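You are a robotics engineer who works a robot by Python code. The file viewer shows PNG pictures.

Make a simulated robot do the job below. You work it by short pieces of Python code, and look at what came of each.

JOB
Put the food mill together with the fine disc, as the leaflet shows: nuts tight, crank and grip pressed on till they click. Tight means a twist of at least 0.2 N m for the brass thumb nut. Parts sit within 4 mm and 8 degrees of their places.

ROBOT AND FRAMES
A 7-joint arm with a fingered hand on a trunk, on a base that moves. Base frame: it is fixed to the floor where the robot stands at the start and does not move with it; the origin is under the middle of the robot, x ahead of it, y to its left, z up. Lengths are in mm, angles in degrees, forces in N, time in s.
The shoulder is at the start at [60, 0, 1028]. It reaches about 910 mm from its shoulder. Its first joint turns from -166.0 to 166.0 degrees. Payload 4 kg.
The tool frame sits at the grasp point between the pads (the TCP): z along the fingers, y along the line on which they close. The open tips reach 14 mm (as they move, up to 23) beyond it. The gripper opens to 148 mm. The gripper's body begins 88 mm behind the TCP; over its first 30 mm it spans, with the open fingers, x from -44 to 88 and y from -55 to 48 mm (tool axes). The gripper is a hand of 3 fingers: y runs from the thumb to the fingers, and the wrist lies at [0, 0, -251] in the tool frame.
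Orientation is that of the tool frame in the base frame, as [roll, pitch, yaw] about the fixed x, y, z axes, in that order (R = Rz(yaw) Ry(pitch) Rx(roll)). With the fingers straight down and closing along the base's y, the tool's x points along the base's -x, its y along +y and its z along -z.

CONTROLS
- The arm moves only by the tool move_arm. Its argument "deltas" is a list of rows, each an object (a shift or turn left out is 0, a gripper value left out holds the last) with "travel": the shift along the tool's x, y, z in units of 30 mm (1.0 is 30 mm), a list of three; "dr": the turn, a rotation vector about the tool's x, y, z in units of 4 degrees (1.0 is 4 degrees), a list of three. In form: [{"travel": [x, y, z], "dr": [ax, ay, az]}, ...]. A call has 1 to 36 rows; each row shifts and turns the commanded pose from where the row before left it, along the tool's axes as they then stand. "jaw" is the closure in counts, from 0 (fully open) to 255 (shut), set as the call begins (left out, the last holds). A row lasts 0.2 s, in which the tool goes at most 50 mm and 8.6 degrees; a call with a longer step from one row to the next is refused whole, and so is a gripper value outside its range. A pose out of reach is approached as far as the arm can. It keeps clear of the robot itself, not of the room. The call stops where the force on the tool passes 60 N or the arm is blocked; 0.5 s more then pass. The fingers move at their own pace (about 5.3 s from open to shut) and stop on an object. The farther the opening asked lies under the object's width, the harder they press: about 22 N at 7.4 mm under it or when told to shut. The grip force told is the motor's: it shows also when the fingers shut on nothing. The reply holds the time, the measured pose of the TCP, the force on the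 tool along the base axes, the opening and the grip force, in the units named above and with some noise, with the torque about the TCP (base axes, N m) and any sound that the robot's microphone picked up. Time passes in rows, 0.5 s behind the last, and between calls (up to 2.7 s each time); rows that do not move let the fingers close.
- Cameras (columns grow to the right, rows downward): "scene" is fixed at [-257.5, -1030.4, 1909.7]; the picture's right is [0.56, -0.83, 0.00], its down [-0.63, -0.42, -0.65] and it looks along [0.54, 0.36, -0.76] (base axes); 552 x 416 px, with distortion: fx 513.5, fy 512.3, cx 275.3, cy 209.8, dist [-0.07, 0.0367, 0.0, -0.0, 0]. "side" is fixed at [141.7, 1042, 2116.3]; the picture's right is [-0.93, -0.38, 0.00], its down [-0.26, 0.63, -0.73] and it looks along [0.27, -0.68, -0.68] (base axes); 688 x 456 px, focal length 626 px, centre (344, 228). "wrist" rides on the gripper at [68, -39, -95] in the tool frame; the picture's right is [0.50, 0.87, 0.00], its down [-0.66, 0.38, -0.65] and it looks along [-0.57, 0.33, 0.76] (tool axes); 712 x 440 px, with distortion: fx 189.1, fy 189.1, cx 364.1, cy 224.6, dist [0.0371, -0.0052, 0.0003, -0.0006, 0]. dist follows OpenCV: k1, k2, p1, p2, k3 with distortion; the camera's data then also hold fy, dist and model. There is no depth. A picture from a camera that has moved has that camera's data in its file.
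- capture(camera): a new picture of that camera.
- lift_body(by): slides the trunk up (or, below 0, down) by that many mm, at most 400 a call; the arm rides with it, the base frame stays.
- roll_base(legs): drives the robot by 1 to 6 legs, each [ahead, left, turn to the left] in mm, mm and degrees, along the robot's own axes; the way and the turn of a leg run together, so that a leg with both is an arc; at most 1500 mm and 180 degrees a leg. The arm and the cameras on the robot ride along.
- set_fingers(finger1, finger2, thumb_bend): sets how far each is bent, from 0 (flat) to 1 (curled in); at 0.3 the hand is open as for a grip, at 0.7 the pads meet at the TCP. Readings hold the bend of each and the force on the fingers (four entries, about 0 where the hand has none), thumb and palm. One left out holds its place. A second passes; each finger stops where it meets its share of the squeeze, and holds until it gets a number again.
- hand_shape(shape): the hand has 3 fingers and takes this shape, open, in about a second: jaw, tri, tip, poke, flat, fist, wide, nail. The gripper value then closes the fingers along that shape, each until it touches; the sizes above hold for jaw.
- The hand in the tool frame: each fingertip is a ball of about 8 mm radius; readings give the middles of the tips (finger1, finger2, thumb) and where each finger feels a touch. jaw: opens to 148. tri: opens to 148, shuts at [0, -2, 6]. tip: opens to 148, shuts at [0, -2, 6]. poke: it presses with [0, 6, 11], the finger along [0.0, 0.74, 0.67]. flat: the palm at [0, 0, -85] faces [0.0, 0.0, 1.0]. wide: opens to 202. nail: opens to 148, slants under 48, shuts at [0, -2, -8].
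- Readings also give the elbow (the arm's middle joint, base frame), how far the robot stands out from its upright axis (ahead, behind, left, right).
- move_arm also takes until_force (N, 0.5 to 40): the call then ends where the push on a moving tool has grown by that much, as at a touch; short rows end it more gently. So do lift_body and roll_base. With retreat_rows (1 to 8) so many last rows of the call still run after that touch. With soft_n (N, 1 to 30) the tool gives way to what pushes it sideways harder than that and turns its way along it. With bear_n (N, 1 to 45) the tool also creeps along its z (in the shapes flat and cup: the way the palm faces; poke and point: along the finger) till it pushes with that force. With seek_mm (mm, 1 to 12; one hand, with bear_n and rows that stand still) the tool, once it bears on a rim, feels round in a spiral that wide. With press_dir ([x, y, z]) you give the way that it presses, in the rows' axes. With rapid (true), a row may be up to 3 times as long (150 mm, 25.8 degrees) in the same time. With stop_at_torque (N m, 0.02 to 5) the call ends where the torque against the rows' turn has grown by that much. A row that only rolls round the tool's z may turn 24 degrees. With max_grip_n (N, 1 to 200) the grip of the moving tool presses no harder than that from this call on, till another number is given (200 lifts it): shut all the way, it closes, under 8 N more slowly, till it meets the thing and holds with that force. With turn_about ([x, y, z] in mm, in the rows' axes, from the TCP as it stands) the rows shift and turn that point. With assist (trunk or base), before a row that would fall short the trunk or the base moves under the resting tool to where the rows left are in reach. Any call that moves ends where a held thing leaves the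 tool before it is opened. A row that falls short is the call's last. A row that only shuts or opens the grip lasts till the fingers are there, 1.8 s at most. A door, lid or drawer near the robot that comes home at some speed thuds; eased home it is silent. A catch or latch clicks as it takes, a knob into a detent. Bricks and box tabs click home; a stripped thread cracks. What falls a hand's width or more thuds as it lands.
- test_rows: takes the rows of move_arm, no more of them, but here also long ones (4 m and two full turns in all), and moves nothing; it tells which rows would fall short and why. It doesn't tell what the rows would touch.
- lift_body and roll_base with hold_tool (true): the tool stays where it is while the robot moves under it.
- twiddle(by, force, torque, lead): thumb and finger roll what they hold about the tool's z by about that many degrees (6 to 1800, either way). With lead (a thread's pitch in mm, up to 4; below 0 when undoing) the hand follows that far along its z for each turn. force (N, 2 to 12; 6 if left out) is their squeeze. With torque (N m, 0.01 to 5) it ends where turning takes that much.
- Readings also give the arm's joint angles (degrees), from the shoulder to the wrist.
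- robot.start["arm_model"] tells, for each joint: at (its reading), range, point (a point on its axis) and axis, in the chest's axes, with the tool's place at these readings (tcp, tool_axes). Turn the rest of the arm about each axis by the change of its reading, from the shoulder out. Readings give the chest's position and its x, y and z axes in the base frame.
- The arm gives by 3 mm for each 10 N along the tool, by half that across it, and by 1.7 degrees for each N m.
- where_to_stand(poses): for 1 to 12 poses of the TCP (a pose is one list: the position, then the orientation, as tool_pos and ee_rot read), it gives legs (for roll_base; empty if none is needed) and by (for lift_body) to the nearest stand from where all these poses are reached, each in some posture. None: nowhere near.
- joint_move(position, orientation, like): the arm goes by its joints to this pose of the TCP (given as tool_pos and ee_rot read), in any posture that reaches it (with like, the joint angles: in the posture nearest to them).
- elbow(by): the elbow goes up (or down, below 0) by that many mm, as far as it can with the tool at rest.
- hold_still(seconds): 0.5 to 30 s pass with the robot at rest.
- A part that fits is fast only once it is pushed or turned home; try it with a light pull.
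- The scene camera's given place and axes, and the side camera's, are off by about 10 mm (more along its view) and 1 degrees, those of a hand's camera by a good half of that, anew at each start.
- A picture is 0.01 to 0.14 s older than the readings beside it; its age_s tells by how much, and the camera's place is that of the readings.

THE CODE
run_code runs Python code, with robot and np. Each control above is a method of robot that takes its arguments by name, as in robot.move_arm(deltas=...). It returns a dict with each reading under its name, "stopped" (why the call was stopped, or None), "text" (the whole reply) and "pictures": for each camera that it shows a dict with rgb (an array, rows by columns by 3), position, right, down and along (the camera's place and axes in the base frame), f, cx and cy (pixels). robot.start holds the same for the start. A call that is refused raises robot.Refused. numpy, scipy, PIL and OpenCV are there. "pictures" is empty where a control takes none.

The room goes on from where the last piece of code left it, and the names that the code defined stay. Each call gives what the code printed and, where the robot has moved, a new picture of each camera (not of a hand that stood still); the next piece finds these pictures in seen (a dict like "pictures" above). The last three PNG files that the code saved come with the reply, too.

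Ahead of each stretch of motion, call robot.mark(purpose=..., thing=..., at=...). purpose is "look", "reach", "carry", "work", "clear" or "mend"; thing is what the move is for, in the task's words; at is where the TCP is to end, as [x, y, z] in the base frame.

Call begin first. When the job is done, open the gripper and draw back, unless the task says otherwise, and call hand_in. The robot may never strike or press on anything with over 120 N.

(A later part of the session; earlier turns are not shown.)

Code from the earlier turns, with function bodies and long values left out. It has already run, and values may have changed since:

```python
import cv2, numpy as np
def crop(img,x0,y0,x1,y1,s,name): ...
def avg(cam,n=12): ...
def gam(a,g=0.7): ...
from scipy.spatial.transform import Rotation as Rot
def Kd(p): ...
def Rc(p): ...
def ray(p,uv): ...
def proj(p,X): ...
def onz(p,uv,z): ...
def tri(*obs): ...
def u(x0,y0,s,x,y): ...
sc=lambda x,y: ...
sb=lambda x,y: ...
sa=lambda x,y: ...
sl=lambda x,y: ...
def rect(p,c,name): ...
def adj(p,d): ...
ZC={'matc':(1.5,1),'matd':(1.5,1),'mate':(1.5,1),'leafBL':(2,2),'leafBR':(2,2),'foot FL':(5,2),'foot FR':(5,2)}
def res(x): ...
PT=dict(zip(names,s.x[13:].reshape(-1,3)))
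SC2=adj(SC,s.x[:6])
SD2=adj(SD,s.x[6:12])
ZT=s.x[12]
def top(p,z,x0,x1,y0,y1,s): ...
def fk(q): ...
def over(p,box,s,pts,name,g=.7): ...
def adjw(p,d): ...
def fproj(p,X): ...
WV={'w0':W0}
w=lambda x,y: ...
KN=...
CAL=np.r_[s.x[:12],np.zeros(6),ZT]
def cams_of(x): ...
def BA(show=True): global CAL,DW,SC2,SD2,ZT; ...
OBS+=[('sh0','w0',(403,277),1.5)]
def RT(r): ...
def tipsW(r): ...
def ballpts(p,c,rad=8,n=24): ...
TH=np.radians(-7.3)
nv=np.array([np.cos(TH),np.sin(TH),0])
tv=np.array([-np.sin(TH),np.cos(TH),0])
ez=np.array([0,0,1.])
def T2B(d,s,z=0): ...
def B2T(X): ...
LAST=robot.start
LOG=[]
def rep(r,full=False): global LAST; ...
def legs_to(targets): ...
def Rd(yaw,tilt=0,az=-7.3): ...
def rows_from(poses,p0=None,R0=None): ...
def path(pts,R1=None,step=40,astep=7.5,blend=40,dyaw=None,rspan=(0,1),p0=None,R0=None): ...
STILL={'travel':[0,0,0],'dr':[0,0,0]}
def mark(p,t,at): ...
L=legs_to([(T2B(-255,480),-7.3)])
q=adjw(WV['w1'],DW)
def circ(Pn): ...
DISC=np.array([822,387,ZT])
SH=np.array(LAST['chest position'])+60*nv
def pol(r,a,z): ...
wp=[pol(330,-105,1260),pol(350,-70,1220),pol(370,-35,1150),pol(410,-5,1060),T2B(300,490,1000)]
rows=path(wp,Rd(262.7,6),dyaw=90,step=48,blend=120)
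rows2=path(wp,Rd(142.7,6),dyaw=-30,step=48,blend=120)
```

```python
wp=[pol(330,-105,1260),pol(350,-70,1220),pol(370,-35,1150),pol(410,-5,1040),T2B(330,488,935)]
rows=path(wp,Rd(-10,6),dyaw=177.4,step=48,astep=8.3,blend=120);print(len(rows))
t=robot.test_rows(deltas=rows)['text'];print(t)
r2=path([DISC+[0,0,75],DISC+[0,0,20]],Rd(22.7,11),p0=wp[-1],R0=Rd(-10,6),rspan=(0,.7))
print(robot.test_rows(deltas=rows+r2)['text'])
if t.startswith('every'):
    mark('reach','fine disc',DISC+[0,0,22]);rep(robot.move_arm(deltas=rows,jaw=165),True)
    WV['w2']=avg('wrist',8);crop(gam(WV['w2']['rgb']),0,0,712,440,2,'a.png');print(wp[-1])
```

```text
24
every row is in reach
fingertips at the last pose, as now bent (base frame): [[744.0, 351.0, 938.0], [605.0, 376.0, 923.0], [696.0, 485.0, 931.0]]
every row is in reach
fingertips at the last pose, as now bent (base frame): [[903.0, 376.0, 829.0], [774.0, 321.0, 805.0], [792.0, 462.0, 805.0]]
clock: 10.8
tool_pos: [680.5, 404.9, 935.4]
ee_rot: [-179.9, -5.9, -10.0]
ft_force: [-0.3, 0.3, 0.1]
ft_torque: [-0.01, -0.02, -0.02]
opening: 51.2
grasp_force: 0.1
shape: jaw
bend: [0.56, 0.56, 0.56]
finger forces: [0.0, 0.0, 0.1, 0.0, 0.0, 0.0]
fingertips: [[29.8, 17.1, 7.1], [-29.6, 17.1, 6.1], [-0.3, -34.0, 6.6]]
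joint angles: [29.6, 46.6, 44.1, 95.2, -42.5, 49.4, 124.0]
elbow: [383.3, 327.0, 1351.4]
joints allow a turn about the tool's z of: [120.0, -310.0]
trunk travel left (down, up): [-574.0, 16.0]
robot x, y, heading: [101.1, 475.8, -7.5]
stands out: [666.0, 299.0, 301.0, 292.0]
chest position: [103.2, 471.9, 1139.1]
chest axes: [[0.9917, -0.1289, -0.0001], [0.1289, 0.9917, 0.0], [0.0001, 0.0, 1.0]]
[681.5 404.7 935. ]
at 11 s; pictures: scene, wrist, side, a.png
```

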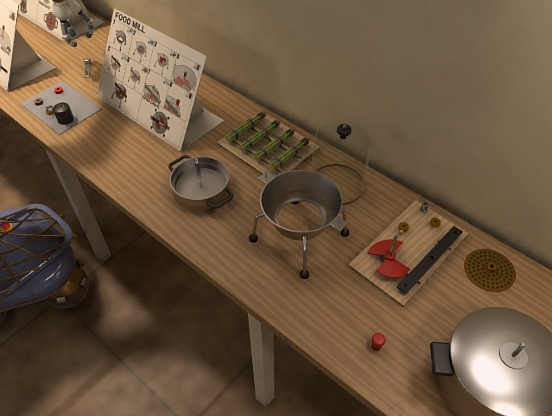

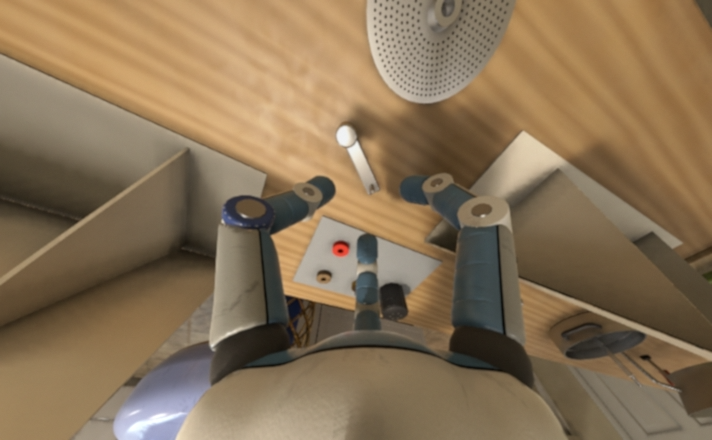

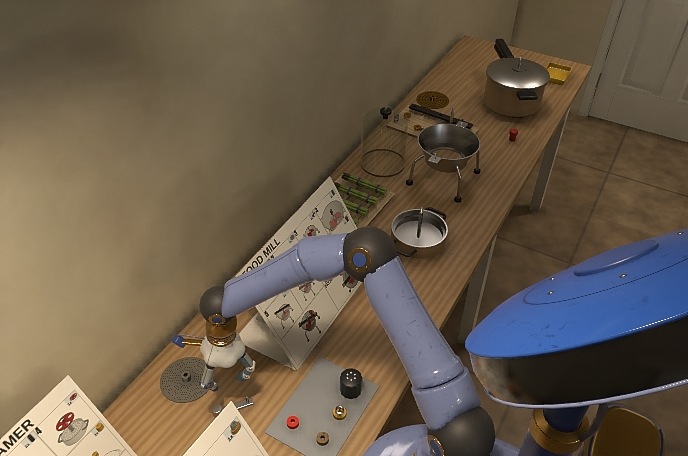

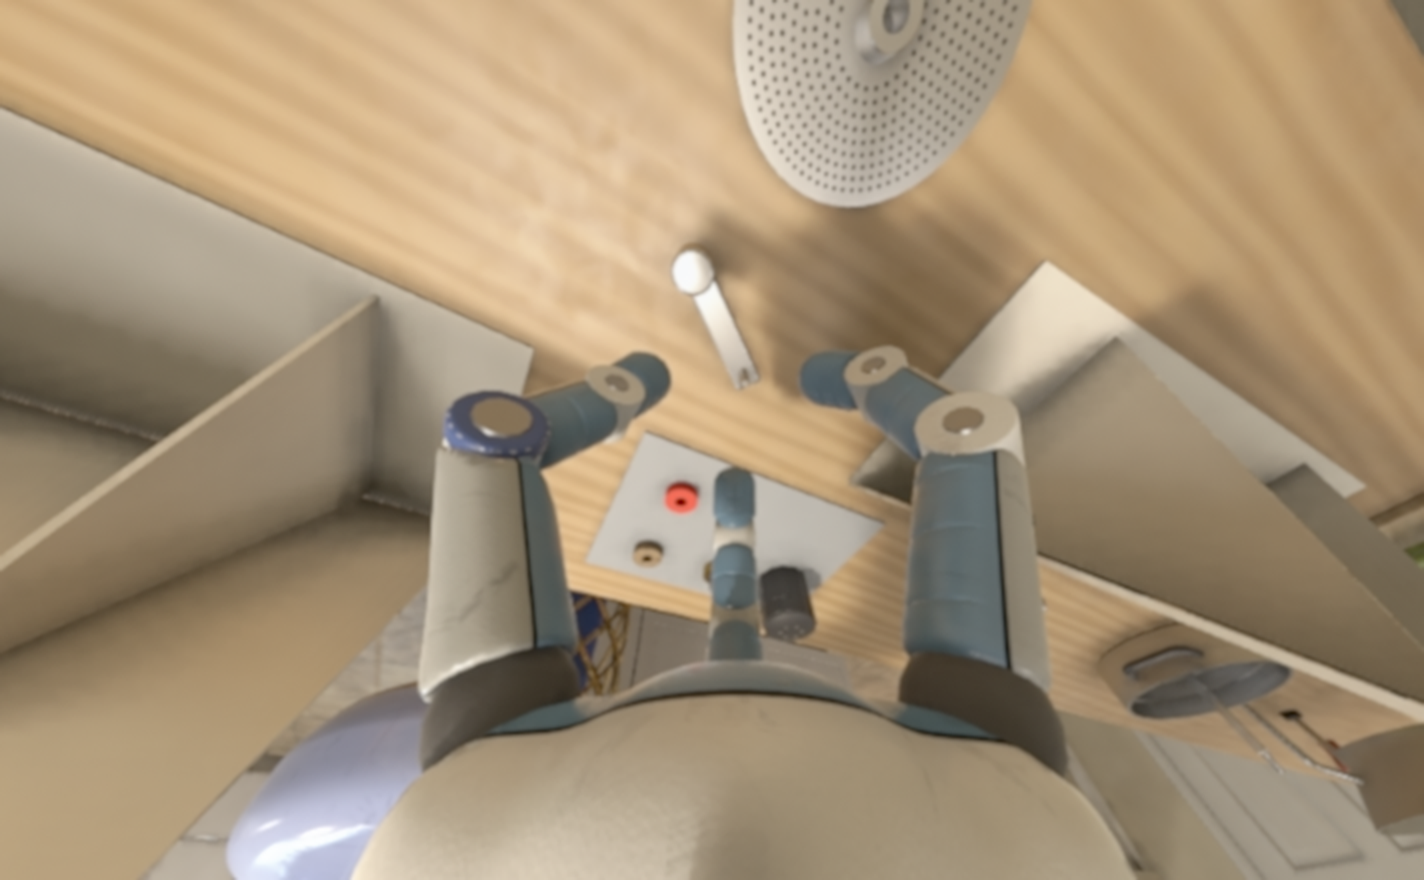

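```python
R2=LAST
q=adjw(WV['w2'],DW)
over(q,(280,110,460,300),6,np.vstack([ballpts(q,c) for c in tipsW(LAST)]+[PT[k] for k in('mate','matc','redwasher','brown','crankhub','leafBL')]),'a.png',1)
over(q,(400,0,490,60),12,None,'b.png',1.3)
S=avg('side',6);S2=adj(S,CAL[6:12]);over(S2,(150,320,280,425),9,tipsW(LAST),'c.png')
```

```text
at 11 s; pictures: a.png, b.png, c.png
```

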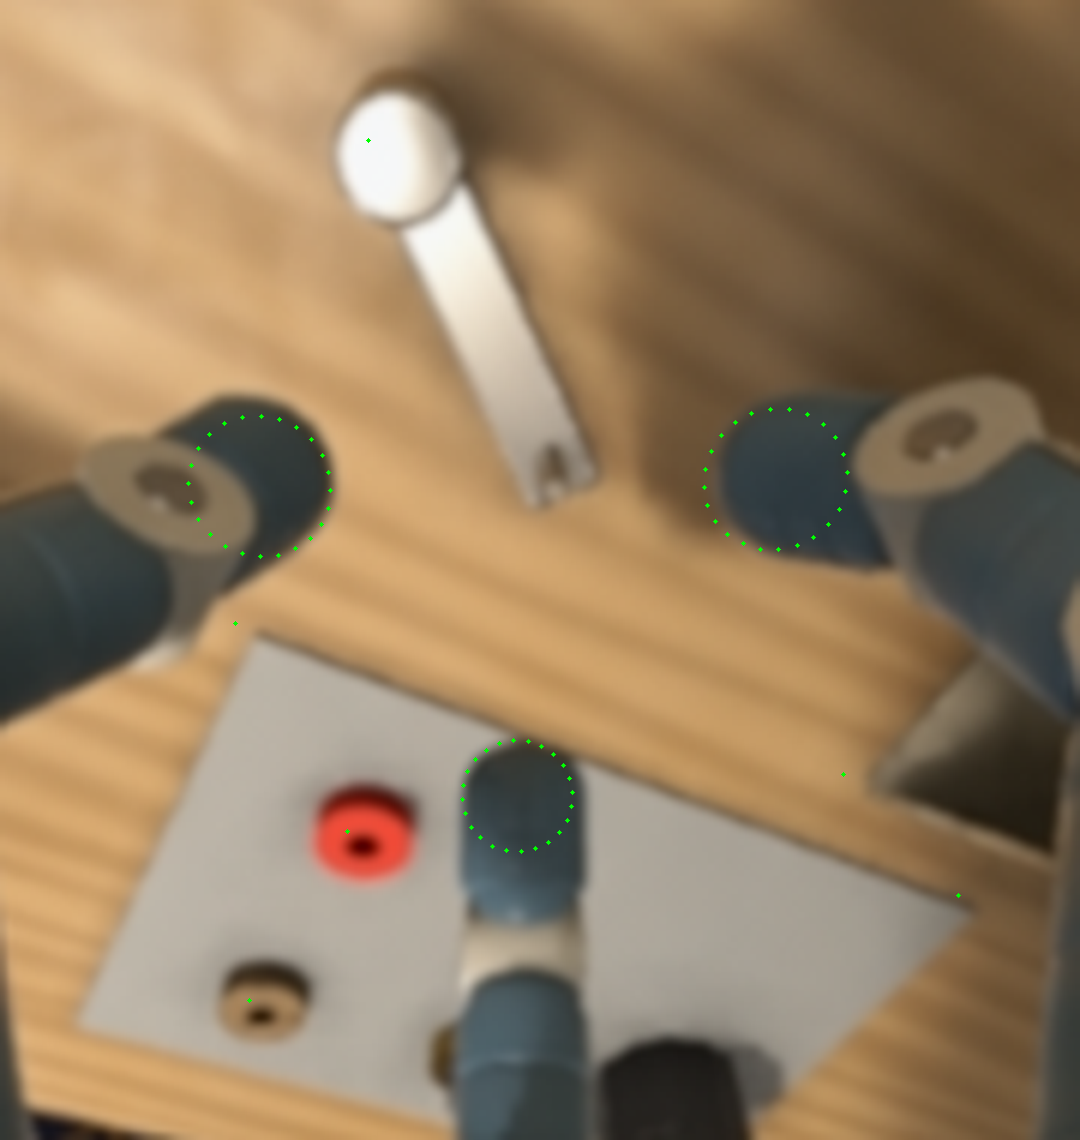

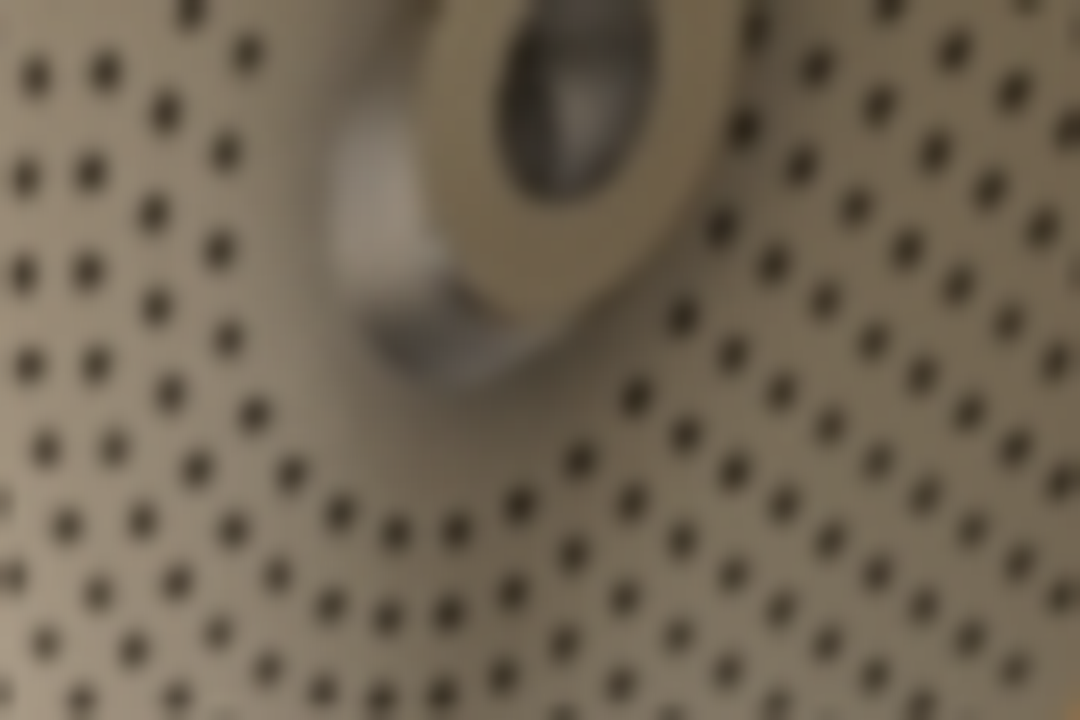

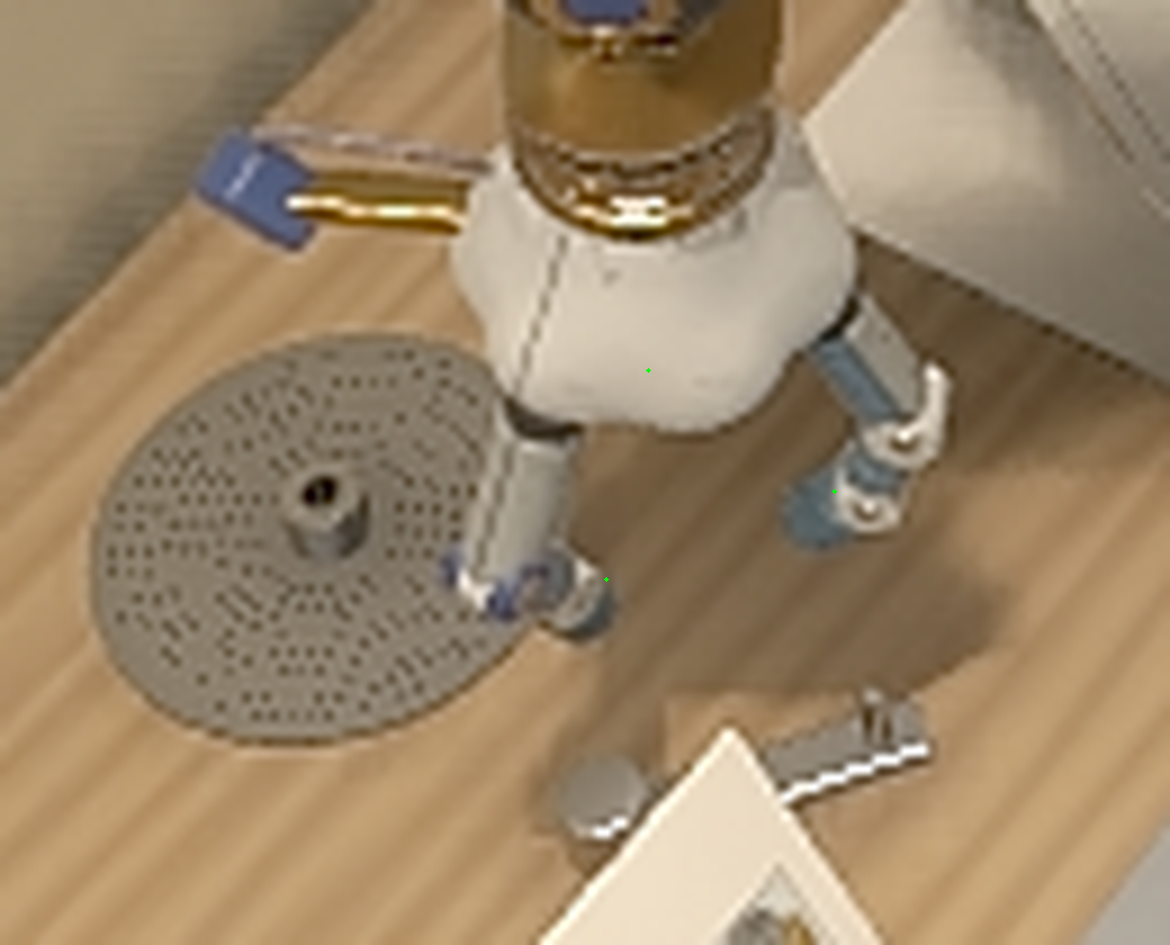

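```python
w=lambda x,y:u(280,110,6,x,y);w3=lambda x,y:u(180,110,3,x,y);w1=lambda x,y:u(280,210,6,x,y);s9=lambda x,y:u(150,320,9,x,y)
def symtips(r):
    F=np.array(r['fingertips']);rr=np.hypot(F[:,0],F[:,1]).mean();z=F[:,2].mean()
    return np.array(r['tool_pos'])+np.array([[rr*.866,rr/2,z],[-rr*.866,rr/2,z],[0,-rr,z]])@RT(r).T
for n_,c,uv in zip(('f1_2','f2_2','th_2'),symtips(R2),(w(798,476),w(524,801),w(255,476))):
    KN[n_]=(c,np.ones(3)*.3);OBS.append((n_,'w2',uv,.8))
for n_,c,uv in zip(('f1_0','f2_0','th_0'),symtips(robot.start),(w3(939,125),w3(561,498),w3(193,127))):
    KN[n_]=(c,np.ones(3)*.3);OBS.append((n_,'w0',uv,1.))
OBS=[o for o in OBS if not(o[0]=='tip0' and o[1]=='w0')]
OBS+=[('f2_2','side',s9(817,515),.7),('th_2','side',s9(580,606),.7),('mate','w2',w(256,634),.7),('matc','w2',w(975,908),.7),('redwasher','w2',w(363,846),.7),('brown','w2',w(262,1014),.7),('crankhub','w2',w(397,158),.7),
('dhub','w2',u(400,0,12,578,80),1.5),('dhub','side',s9(320,493),.4),('dhub','w1',u(300,260,16,338,400),.7),('redwasher','w1',w1(352,271),.7),('brown','w1',w1(399,209),.7),('matd','w1',w1(176,62),.7)]
BA(False)
for k in('dhub','crankhub','studL','studR','leg1','leg2'):print(k,PT[k],B2T(PT[k]))
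q=adjw(WV['w2'],DW)
print('ring of holes',circ([onz(q,u(400,0,12,*a),ZT+2) for a in[(247,52),(225,151),(218,248),(228,338),(254,414),(292,473),(340,513),(396,533),(456,530),(519,505),(580,460),(637,396),(683,316),(721,226),(743,127)]]))
for h in(14,17,20,23): print(h,'hubtop',circ([onz(q,u(400,0,12,*a),ZT+h) for a in[(445,5),(418,150),(450,268),(540,325),(620,285),(700,190),(745,30)]]),circ([onz(q,u(400,0,12,*a),ZT+h) for a in[(525,5),(495,110),(555,207),(630,160),(660,50)]]))
print('cam in tool',RT(R2).T@(q['position']-R2['tool_pos']))
```

```text
cost 29.3 [5.12, 5.78, -14.41, -0.66, 1.06, -0.66, 1.35, -3.75, -7.38, -0.26, 0.27, 0.29, -1.49, 2.26, -11.57, -0.26, -0.51, 0.07, 799.03]
  big f1_2 w2 [-2.1  0.8]
dhub [825.  375.8 807.7] [476.  477.5 807.7]
crankhub [702.7 430.9 818. ] [347.7 516.7 818. ]
studL [ 472.8 -518.5  950.4] [ 240.3 -454.2  950.4]
studR [ 444.3 -739.6  949.2] [ 240.1 -677.2  949.2]
leg1 [374. 309.  -0.] [ 37.1 354.   -0. ]
leg2 [ 246.9 -644.7    0.1] [  32.2 -608.1    0.1]
ring of holes (array([820.7, 379.2]), np.float64(38.21381708595749))
14 hubtop (array([822.6, 377.4]), np.float64(21.921430530657258)) (array([822.7, 377.7]), np.float64(11.336450674209017))
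17 hubtop (array([821.7, 378.2]), np.float64(21.641947213360396)) (array([821.7, 378.4]), np.float64(11.191918644734113))
20 hubtop (array([820.7, 378.9]), np.float64(21.362463895902003)) (array([820.8, 379.1]), np.float64(11.04738661539132))
23 hubtop (array([819.8, 379.6]), np.float64(21.08298057847444)) (array([819.8, 379.9]), np.float64(10.902854585865565))
cam in tool [  72.7  -42.3 -105.9]
at 11 s; pictures: none, as the robot has not moved
```

```python
G=np.array([821,379,814.])
for t in(4,6,8):
    Rg=Rd(-10,t);g=G-Rg[:,2]*6.5
    print(t,robot.test_rows(deltas=path([g+[0,0,50],g],Rg,rspan=(0,.7)))['text'].split('\n')[0])
Rg=Rd(-10,7);g=G-Rg[:,2]*6.5
def go(rows,**k):
    t=robot.test_rows(deltas=rows)['text']
    if not t.startswith('every'): print('NOT MOVED',t);raise RuntimeError('reach')
    return rep(robot.move_arm(deltas=rows,**k))
RW={'w0':robot.start,'w2':R2}
def look(n,N=8):
    WV[n]=avg('wrist',N);RW[n]=LAST;return adjw(WV[n],DW)
go(path([g+[-15,0,70],g+[0,0,38]],Rg),jaw=180)
q=look('w3')
def cpts(c,dia,n=36): return np.array([np.array(c,float)+dia/2*np.array([np.cos(t),np.sin(t),0]) for t in np.linspace(0,2*np.pi,n,endpoint=False)])
over(q,(250,50,490,280),5,np.vstack([cpts([820.7,379.2,801],131),cpts([820.7,379.2,819],21.4)]),'a.png',1)
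```

```text
4 every row is in reach
6 every row is in reach
8 every row is in reach
tool_pos: [820.1, 378.3, 860.0] | ee_rot: [-179.6, -7.0, -10.1] | ft_force: [-0.6, 0.4, -0.3] | ft_torque: [0.01, -0.01, 0.03] | opening: 41.7 | grasp_force: 0.0 | finger forces: [0.0, 0.1, 0.0, 0.0, 0.1, 0.1] | fingertips: [[26.1, 15.1, 5.7], [-24.8, 13.7, 5.6], [0.1, -29.1, 6.0]] | joint angles: [14.5, 74.9, 39.7, 46.7, -43.4, 62.0, 109.0] | joints allow a turn about the tool's z of: [70.0, -280.0] | robot x, y, heading: [101.1, 475.8, -7.5] | chest position: [103.2, 472.0, 1139.6] | stopped: None
at 12 s; pictures: scene, wrist, side, a.png
```

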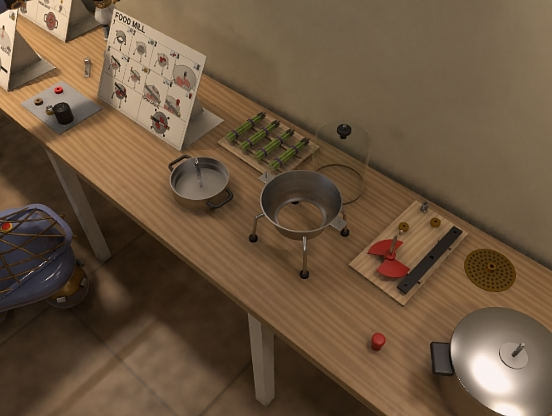

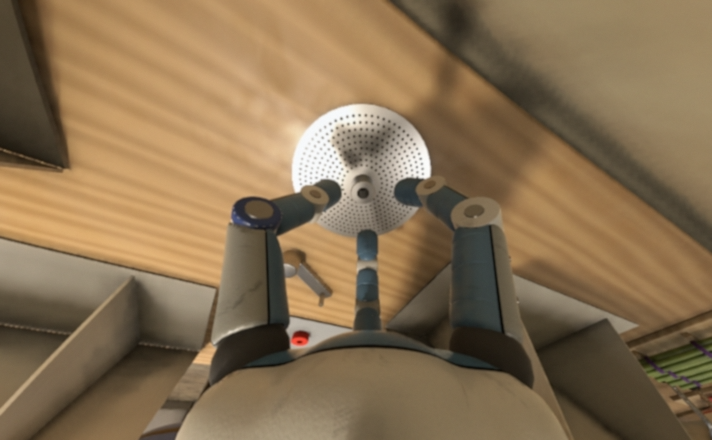

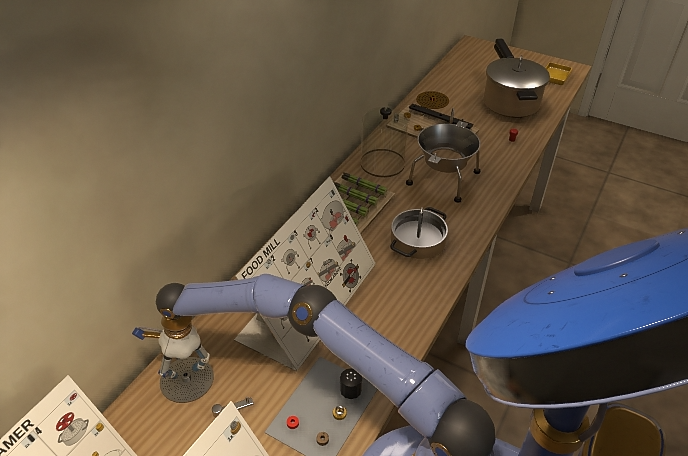

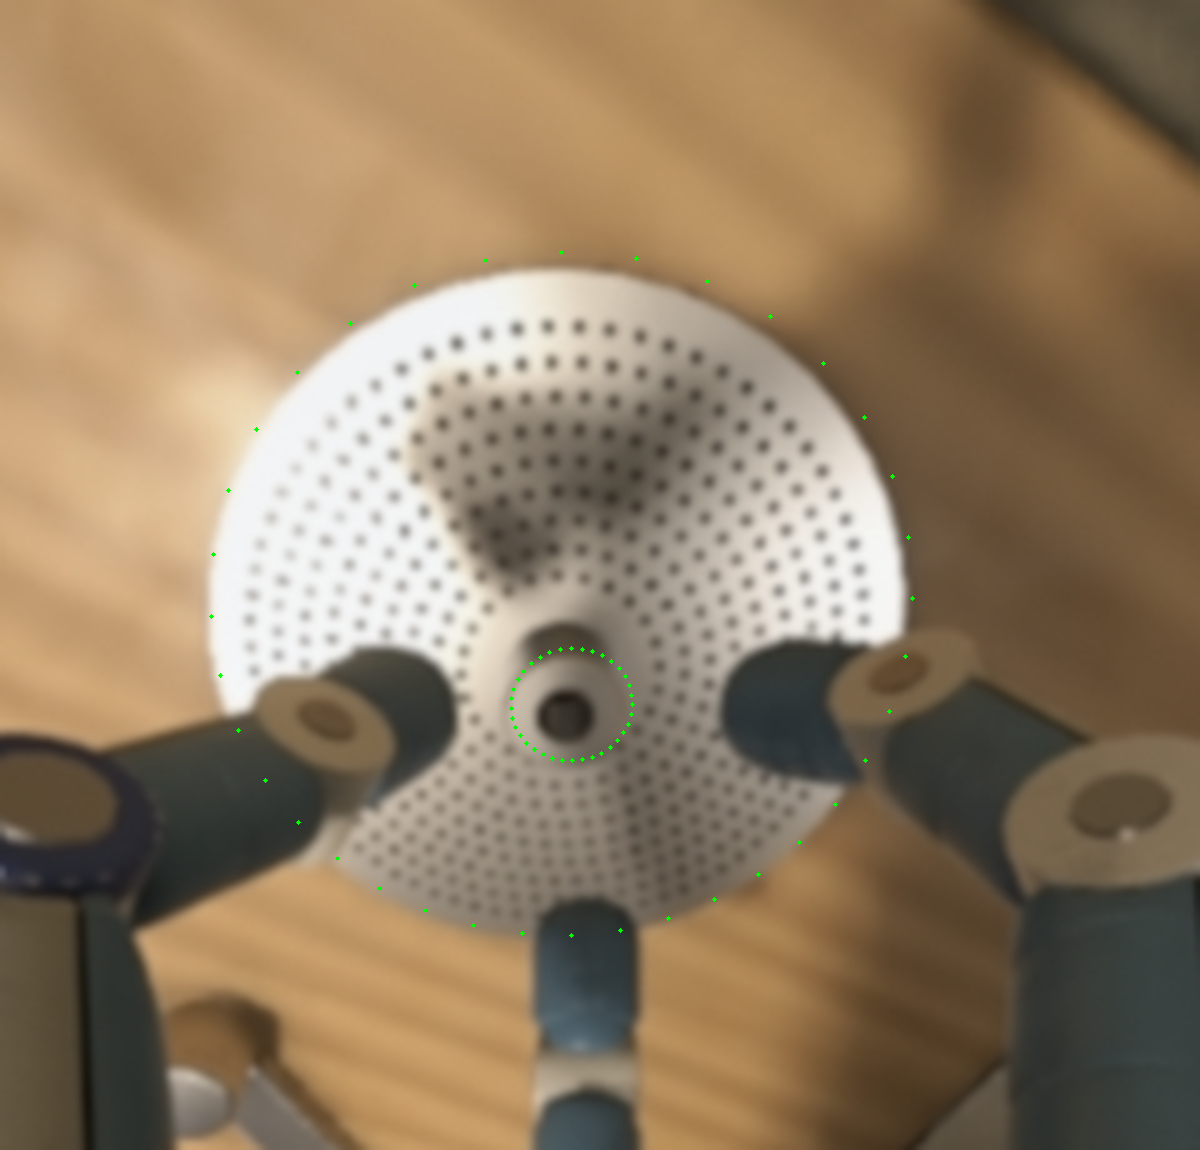

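```python
w=lambda x,y:u(250,50,5,x,y)
q2=adjw(WV['w2'],DW)
c2=tuple(proj(q2,[820.7,379.2,801])[0]);h2=tuple(proj(q2,[820.75,379.0,819])[0])
cc,dd=circ([onz(q,w(*a),801) for a in[(548,326),(696,357),(822,470),(864,595),(401,369),(282,491),(249,619),(517,913),(417,895),(680,898)]]);print(cc,dd)
c3=tuple(proj(q,[*cc,801])[0])
OBS=[o for o in OBS if not(o[0]=='dhub')]
OBS+=[('dhub','w2',h2,.7),('dhub','w3',w(566,716),.5),('dc','w2',c2,.7),('dc','w3',c3,.4),('dhub','side',s9(322,497),.7)]
cs,_=circ([onz(SD2,sa(*a),ZT+2) for a in[(99,275),(370,225),(255,133),(210,366)]]);OBS.append(('dc','side',tuple(proj(SD2,[*cs,ZT+2])[0]),.4));ZC['dc']=(2,.5)
for n_,c,uv in zip(('f1_3','f2_3','th_3'),symtips(LAST),(w(790,708),w(587,950),w(390,715))):
    KN[n_]=(c,np.ones(3)*.4);OBS.append((n_,'w3',uv,.8))
BA(False);print(PT['dhub'],PT['dc'],PT['crankhub'])
q=adjw(WV['w3'],DW);over(q,(260,230,380,360),8,[PT['redwasher'],PT['crankhub']],'a.png',1)
```

```text
[817.7 379.3] 117.12816609554605
cost 39.4 [3.87, 8.81, -15.63, -0.65, 0.94, -0.69, 1.27, -3.52, -9.31, -0.32, 0.17, 0.22, -1.35, 2.22, -10.93, -0.38, -0.56, 0.0, 801.8]
  big f1_2 w2 [-1.8  0.4]
  big f1_3 w3 [-1.5  1.6]
  big th_3 w3 [1.7 0.8]
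[819.  379.8 821. ] [818.6 379.9 804. ] [702.6 430.8 821. ]
at 12 s; pictures: a.png
```

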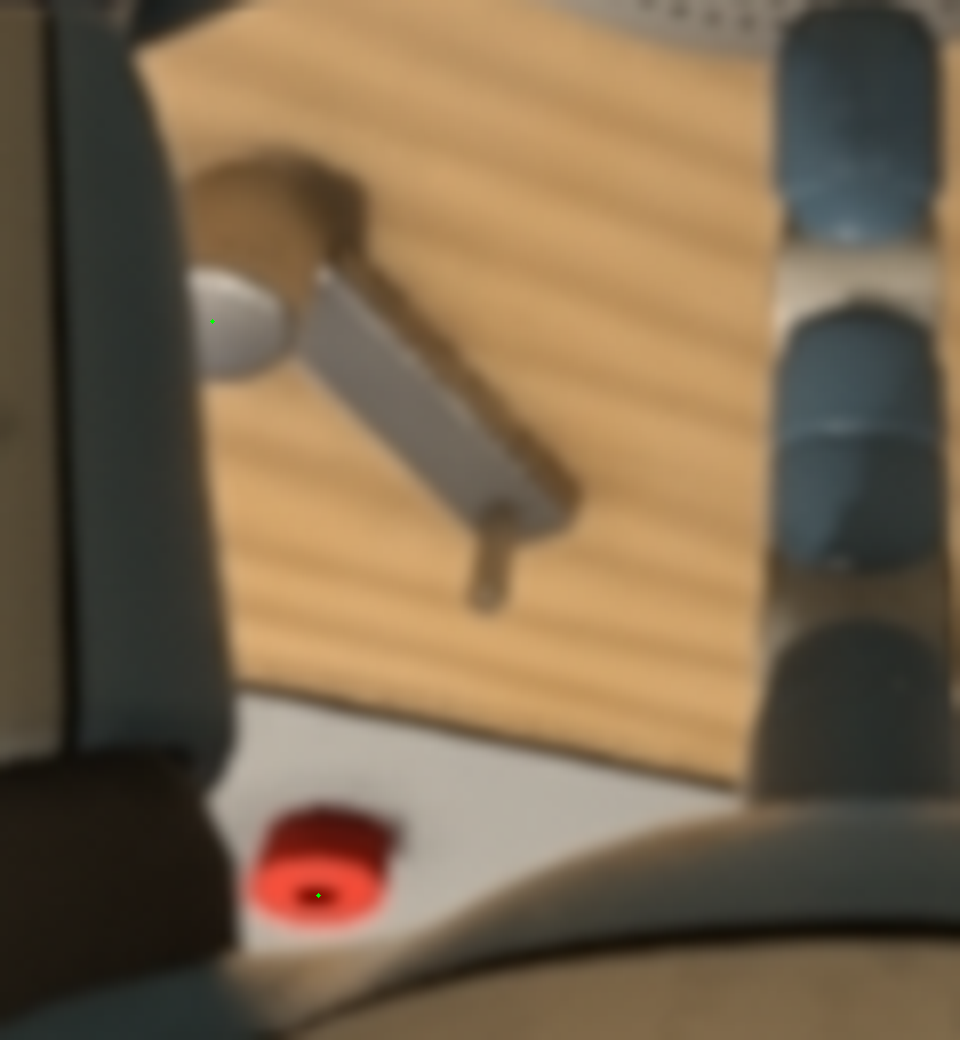

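```python
Rg=Rd(-10,5);g=np.array([818.8,379.8,814.5])-Rg[:,2]*6
go(path([g],Rg,step=15),until_force=4)
print(g)
mark('work','fine disc',g)
rep(robot.move_arm(deltas=[STILL],jaw=255,max_grip_n=16))
q=look('w4');over(q,(230,60,510,330),4,np.vstack([cpts(PT['dc'],129),cpts(PT['dhub'],21.)]),'a.png',1)
```

```text
tool_pos: [819.3, 380.1, 821.7] | ee_rot: [-179.8, -5.1, -10.1] | ft_force: [-0.8, -0.6, 0.8] | ft_torque: [-0.03, 0.09, -0.04] | opening: 41.8 | grasp_force: 0.0 | finger forces: [0.1, 2.1, 0.0, 0.0, 0.0, 0.0] | fingertips: [[26.1, 15.1, 5.7], [-24.9, 15.2, 5.5], [0.1, -29.1, 6.0]] | touch: [-, [-26.8, 10.0, 14.8], -] | joint angles: [12.1, 80.6, 38.4, 40.3, -42.8, 63.1, 106.9] | joints allow a turn about the tool's z of: [70.0, -280.0] | robot x, y, heading: [101.1, 475.8, -7.5] | chest position: [103.1, 471.9, 1139.6] | stopped: None
[818.3 379.9 820.5]
tool_pos: [819.2, 377.9, 819.6] | ee_rot: [-179.8, -5.1, -10.2] | ft_force: [0.4, 0.2, -0.8] | mean force: [-0.25, -0.03, 0.73] | ft_torque: [0.02, 0.03, 0.01] | opening: 17.0 | grasp_force: 11.7 | finger forces: [9.9, 10.9, 0.0, 0.0, 9.8, 0.1] | fingertips: [[12.4, 6.3, 5.0], [-15.0, 8.3, 5.0], [0.3, -14.6, 5.3]] | touch: [[8.5, 5.9, 6.2], [-10.8, 6.4, 6.4], [-0.8, -9.8, 5.6]] | joint angles: [12.2, 80.5, 38.4, 40.5, -42.8, 62.9, 107.0] | joints allow a turn about the tool's z of: [70.0, -280.0] | robot x, y, heading: [101.1, 475.8, -7.5] | chest position: [103.4, 472.0, 1139.6] | stopped: None
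at 16 s; pictures: scene, wrist, side, a.png
```

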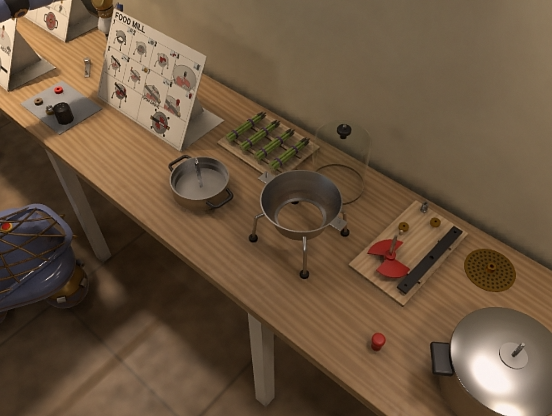

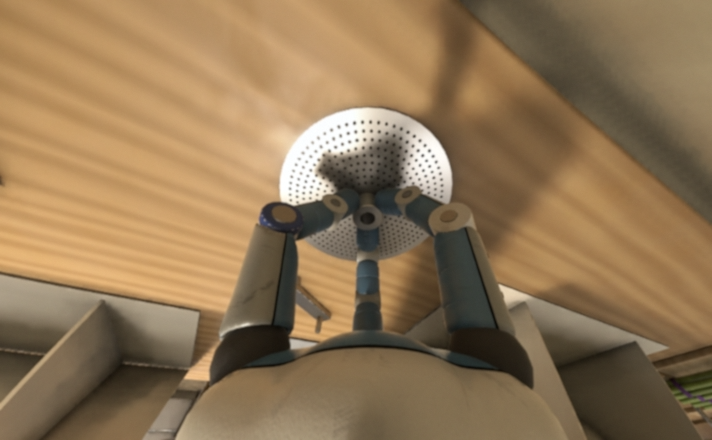

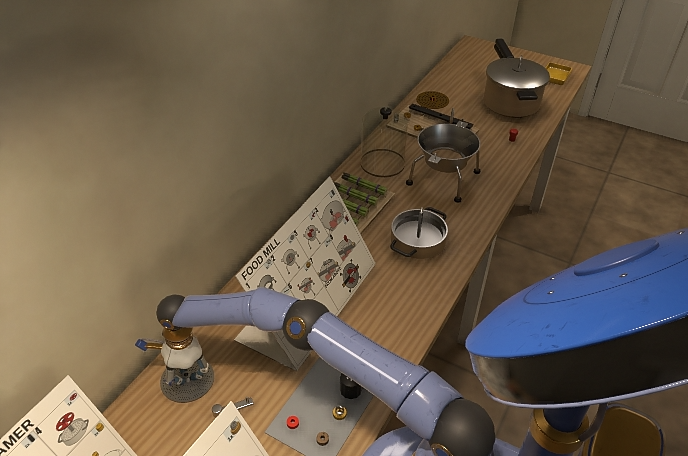

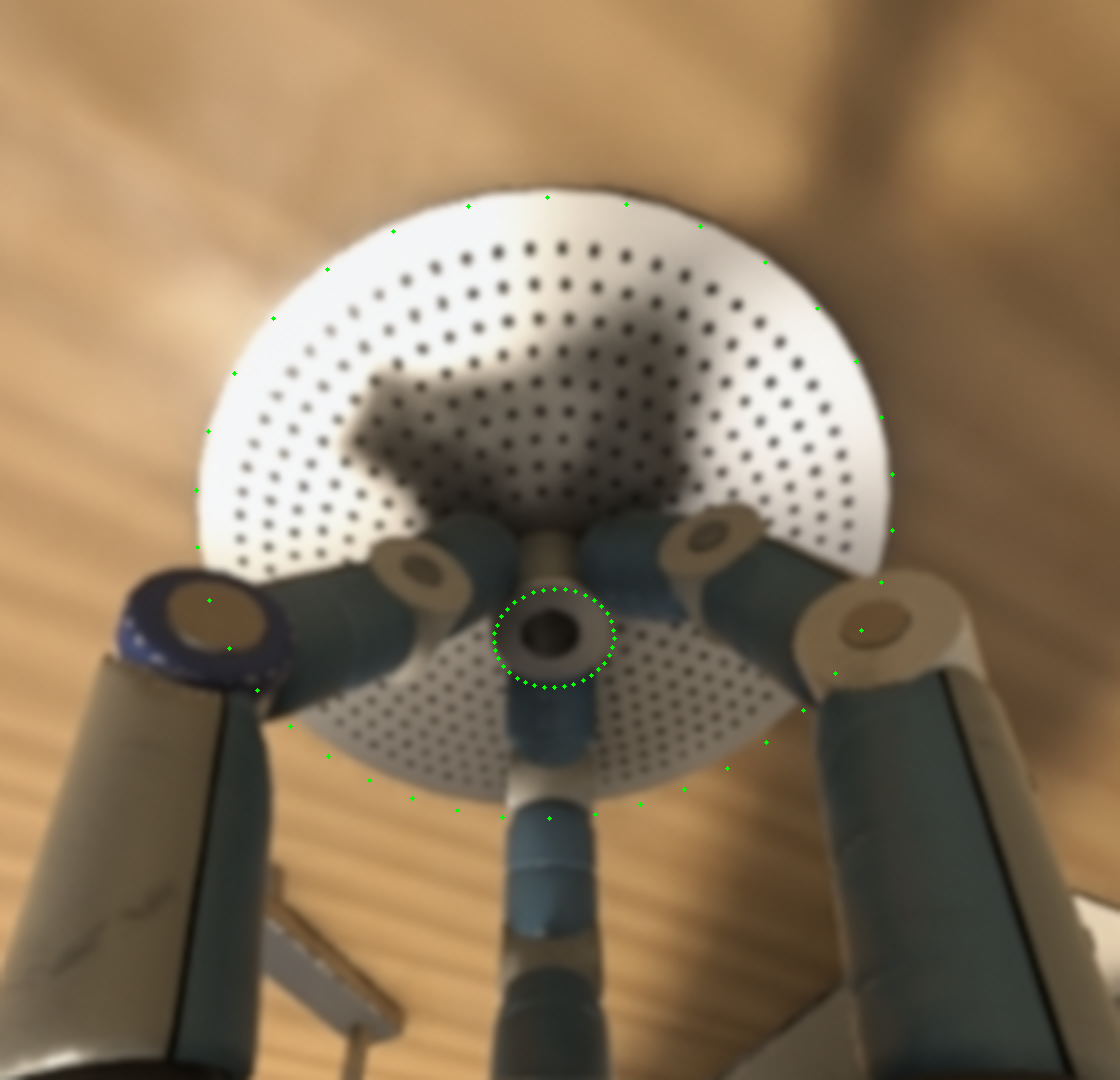

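```python
print('rod',B2T(tri((SC2,(195,157)),(SD2,sb(360,742)))[0]))
mark('carry','fine disc',T2B(240,-566,900))
go(path([g+[-5,0,70],T2B(255,480,1070)],Rg,p0=g,R0=Rg,blend=50))
q=look('w5')
```

```text
rod [ 187.3 -245.1  928.2]
tool_pos: [606.7, 405.9, 1067.2] | ee_rot: [-179.7, -5.2, -10.2] | ft_force: [0.8, 0.1, -0.1] | ft_torque: [-0.03, 0.01, -0.02] | opening: 17.1 | grasp_force: 15.9 | finger forces: [10.8, 18.8, 0.0, 0.0, 12.7, 0.0] | fingertips: [[8.5, 8.0, 4.1], [-19.3, 7.6, 6.2], [-0.4, -13.0, 4.8]] | touch: [[4.0, 5.6, 4.6], [-13.6, 6.5, 5.9], [-1.7, -7.8, 4.6]] | joint angles: [47.1, 26.6, 60.0, 104.5, -28.0, 59.0, 115.9] | joints allow a turn about the tool's z of: [70.0, -320.0] | robot x, y, heading: [101.1, 475.8, -7.5] | chest position: [101.5, 472.8, 1137.9] | stopped: None
at 19 s; pictures: scene, wrist, side
```

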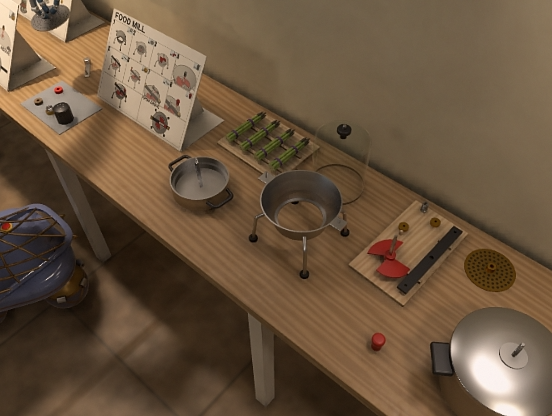

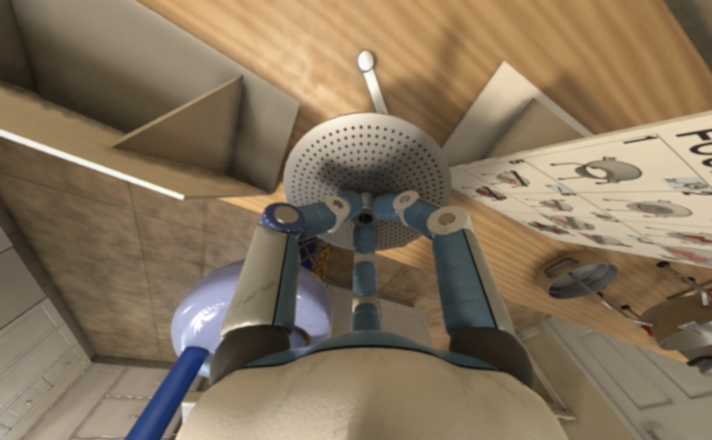

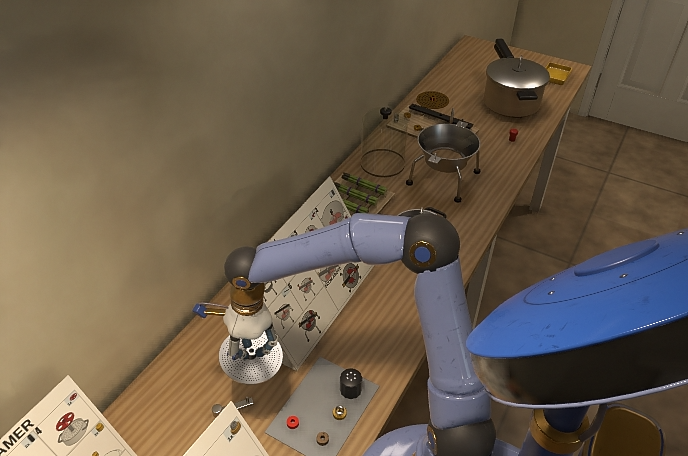

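```python
L=legs_to([(T2B(-266,-562),-7.3)]);print(L)
rep(robot.roll_base(legs=L))
print(B2T(LAST['tool_pos']))
q=look('w6');over(q,(150,0,600,330),3,[PT[k] for k in('studL','studR','foot FL','foot FR','foot BL')],'a.png',.8)
over(q,(450,0,712,260),5,[PT[k] for k in('nut1','nut2','spring','barmid','barfar','boardFL')],'b.png',.8)
```

```text
[[-9.396183454372393, -1046.8081329697757, 0.20000000000000018]]
tool_pos: [460.3, -628.8, 1068.7] | ee_rot: [-179.8, -5.1, -10.5] | ft_force: [0.2, -0.4, -1.3] | ft_torque: [-0.03, -0.01, -0.03] | opening: 16.6 | grasp_force: 16.1 | finger forces: [11.4, 19.1, 0.1, 0.0, 10.5, 0.1] | fingertips: [[10.7, 7.8, 5.6], [-15.8, 10.5, 5.8], [-0.4, -13.0, 4.8]] | touch: [[6.4, 5.8, 4.4], [-12.1, 8.1, 6.4], [-1.9, -8.3, 4.2]] | joint angles: [47.0, 26.7, 60.0, 104.3, -28.0, 59.2, 115.8] | robot x, y, heading: [-44.1, -558.8, -7.8] | chest position: [-44.5, -557.3, 1137.0] | stopped: None
[ 241.9 -565.2 1068.7]
at 26 s; pictures: scene, wrist, side, a.png, b.png
```

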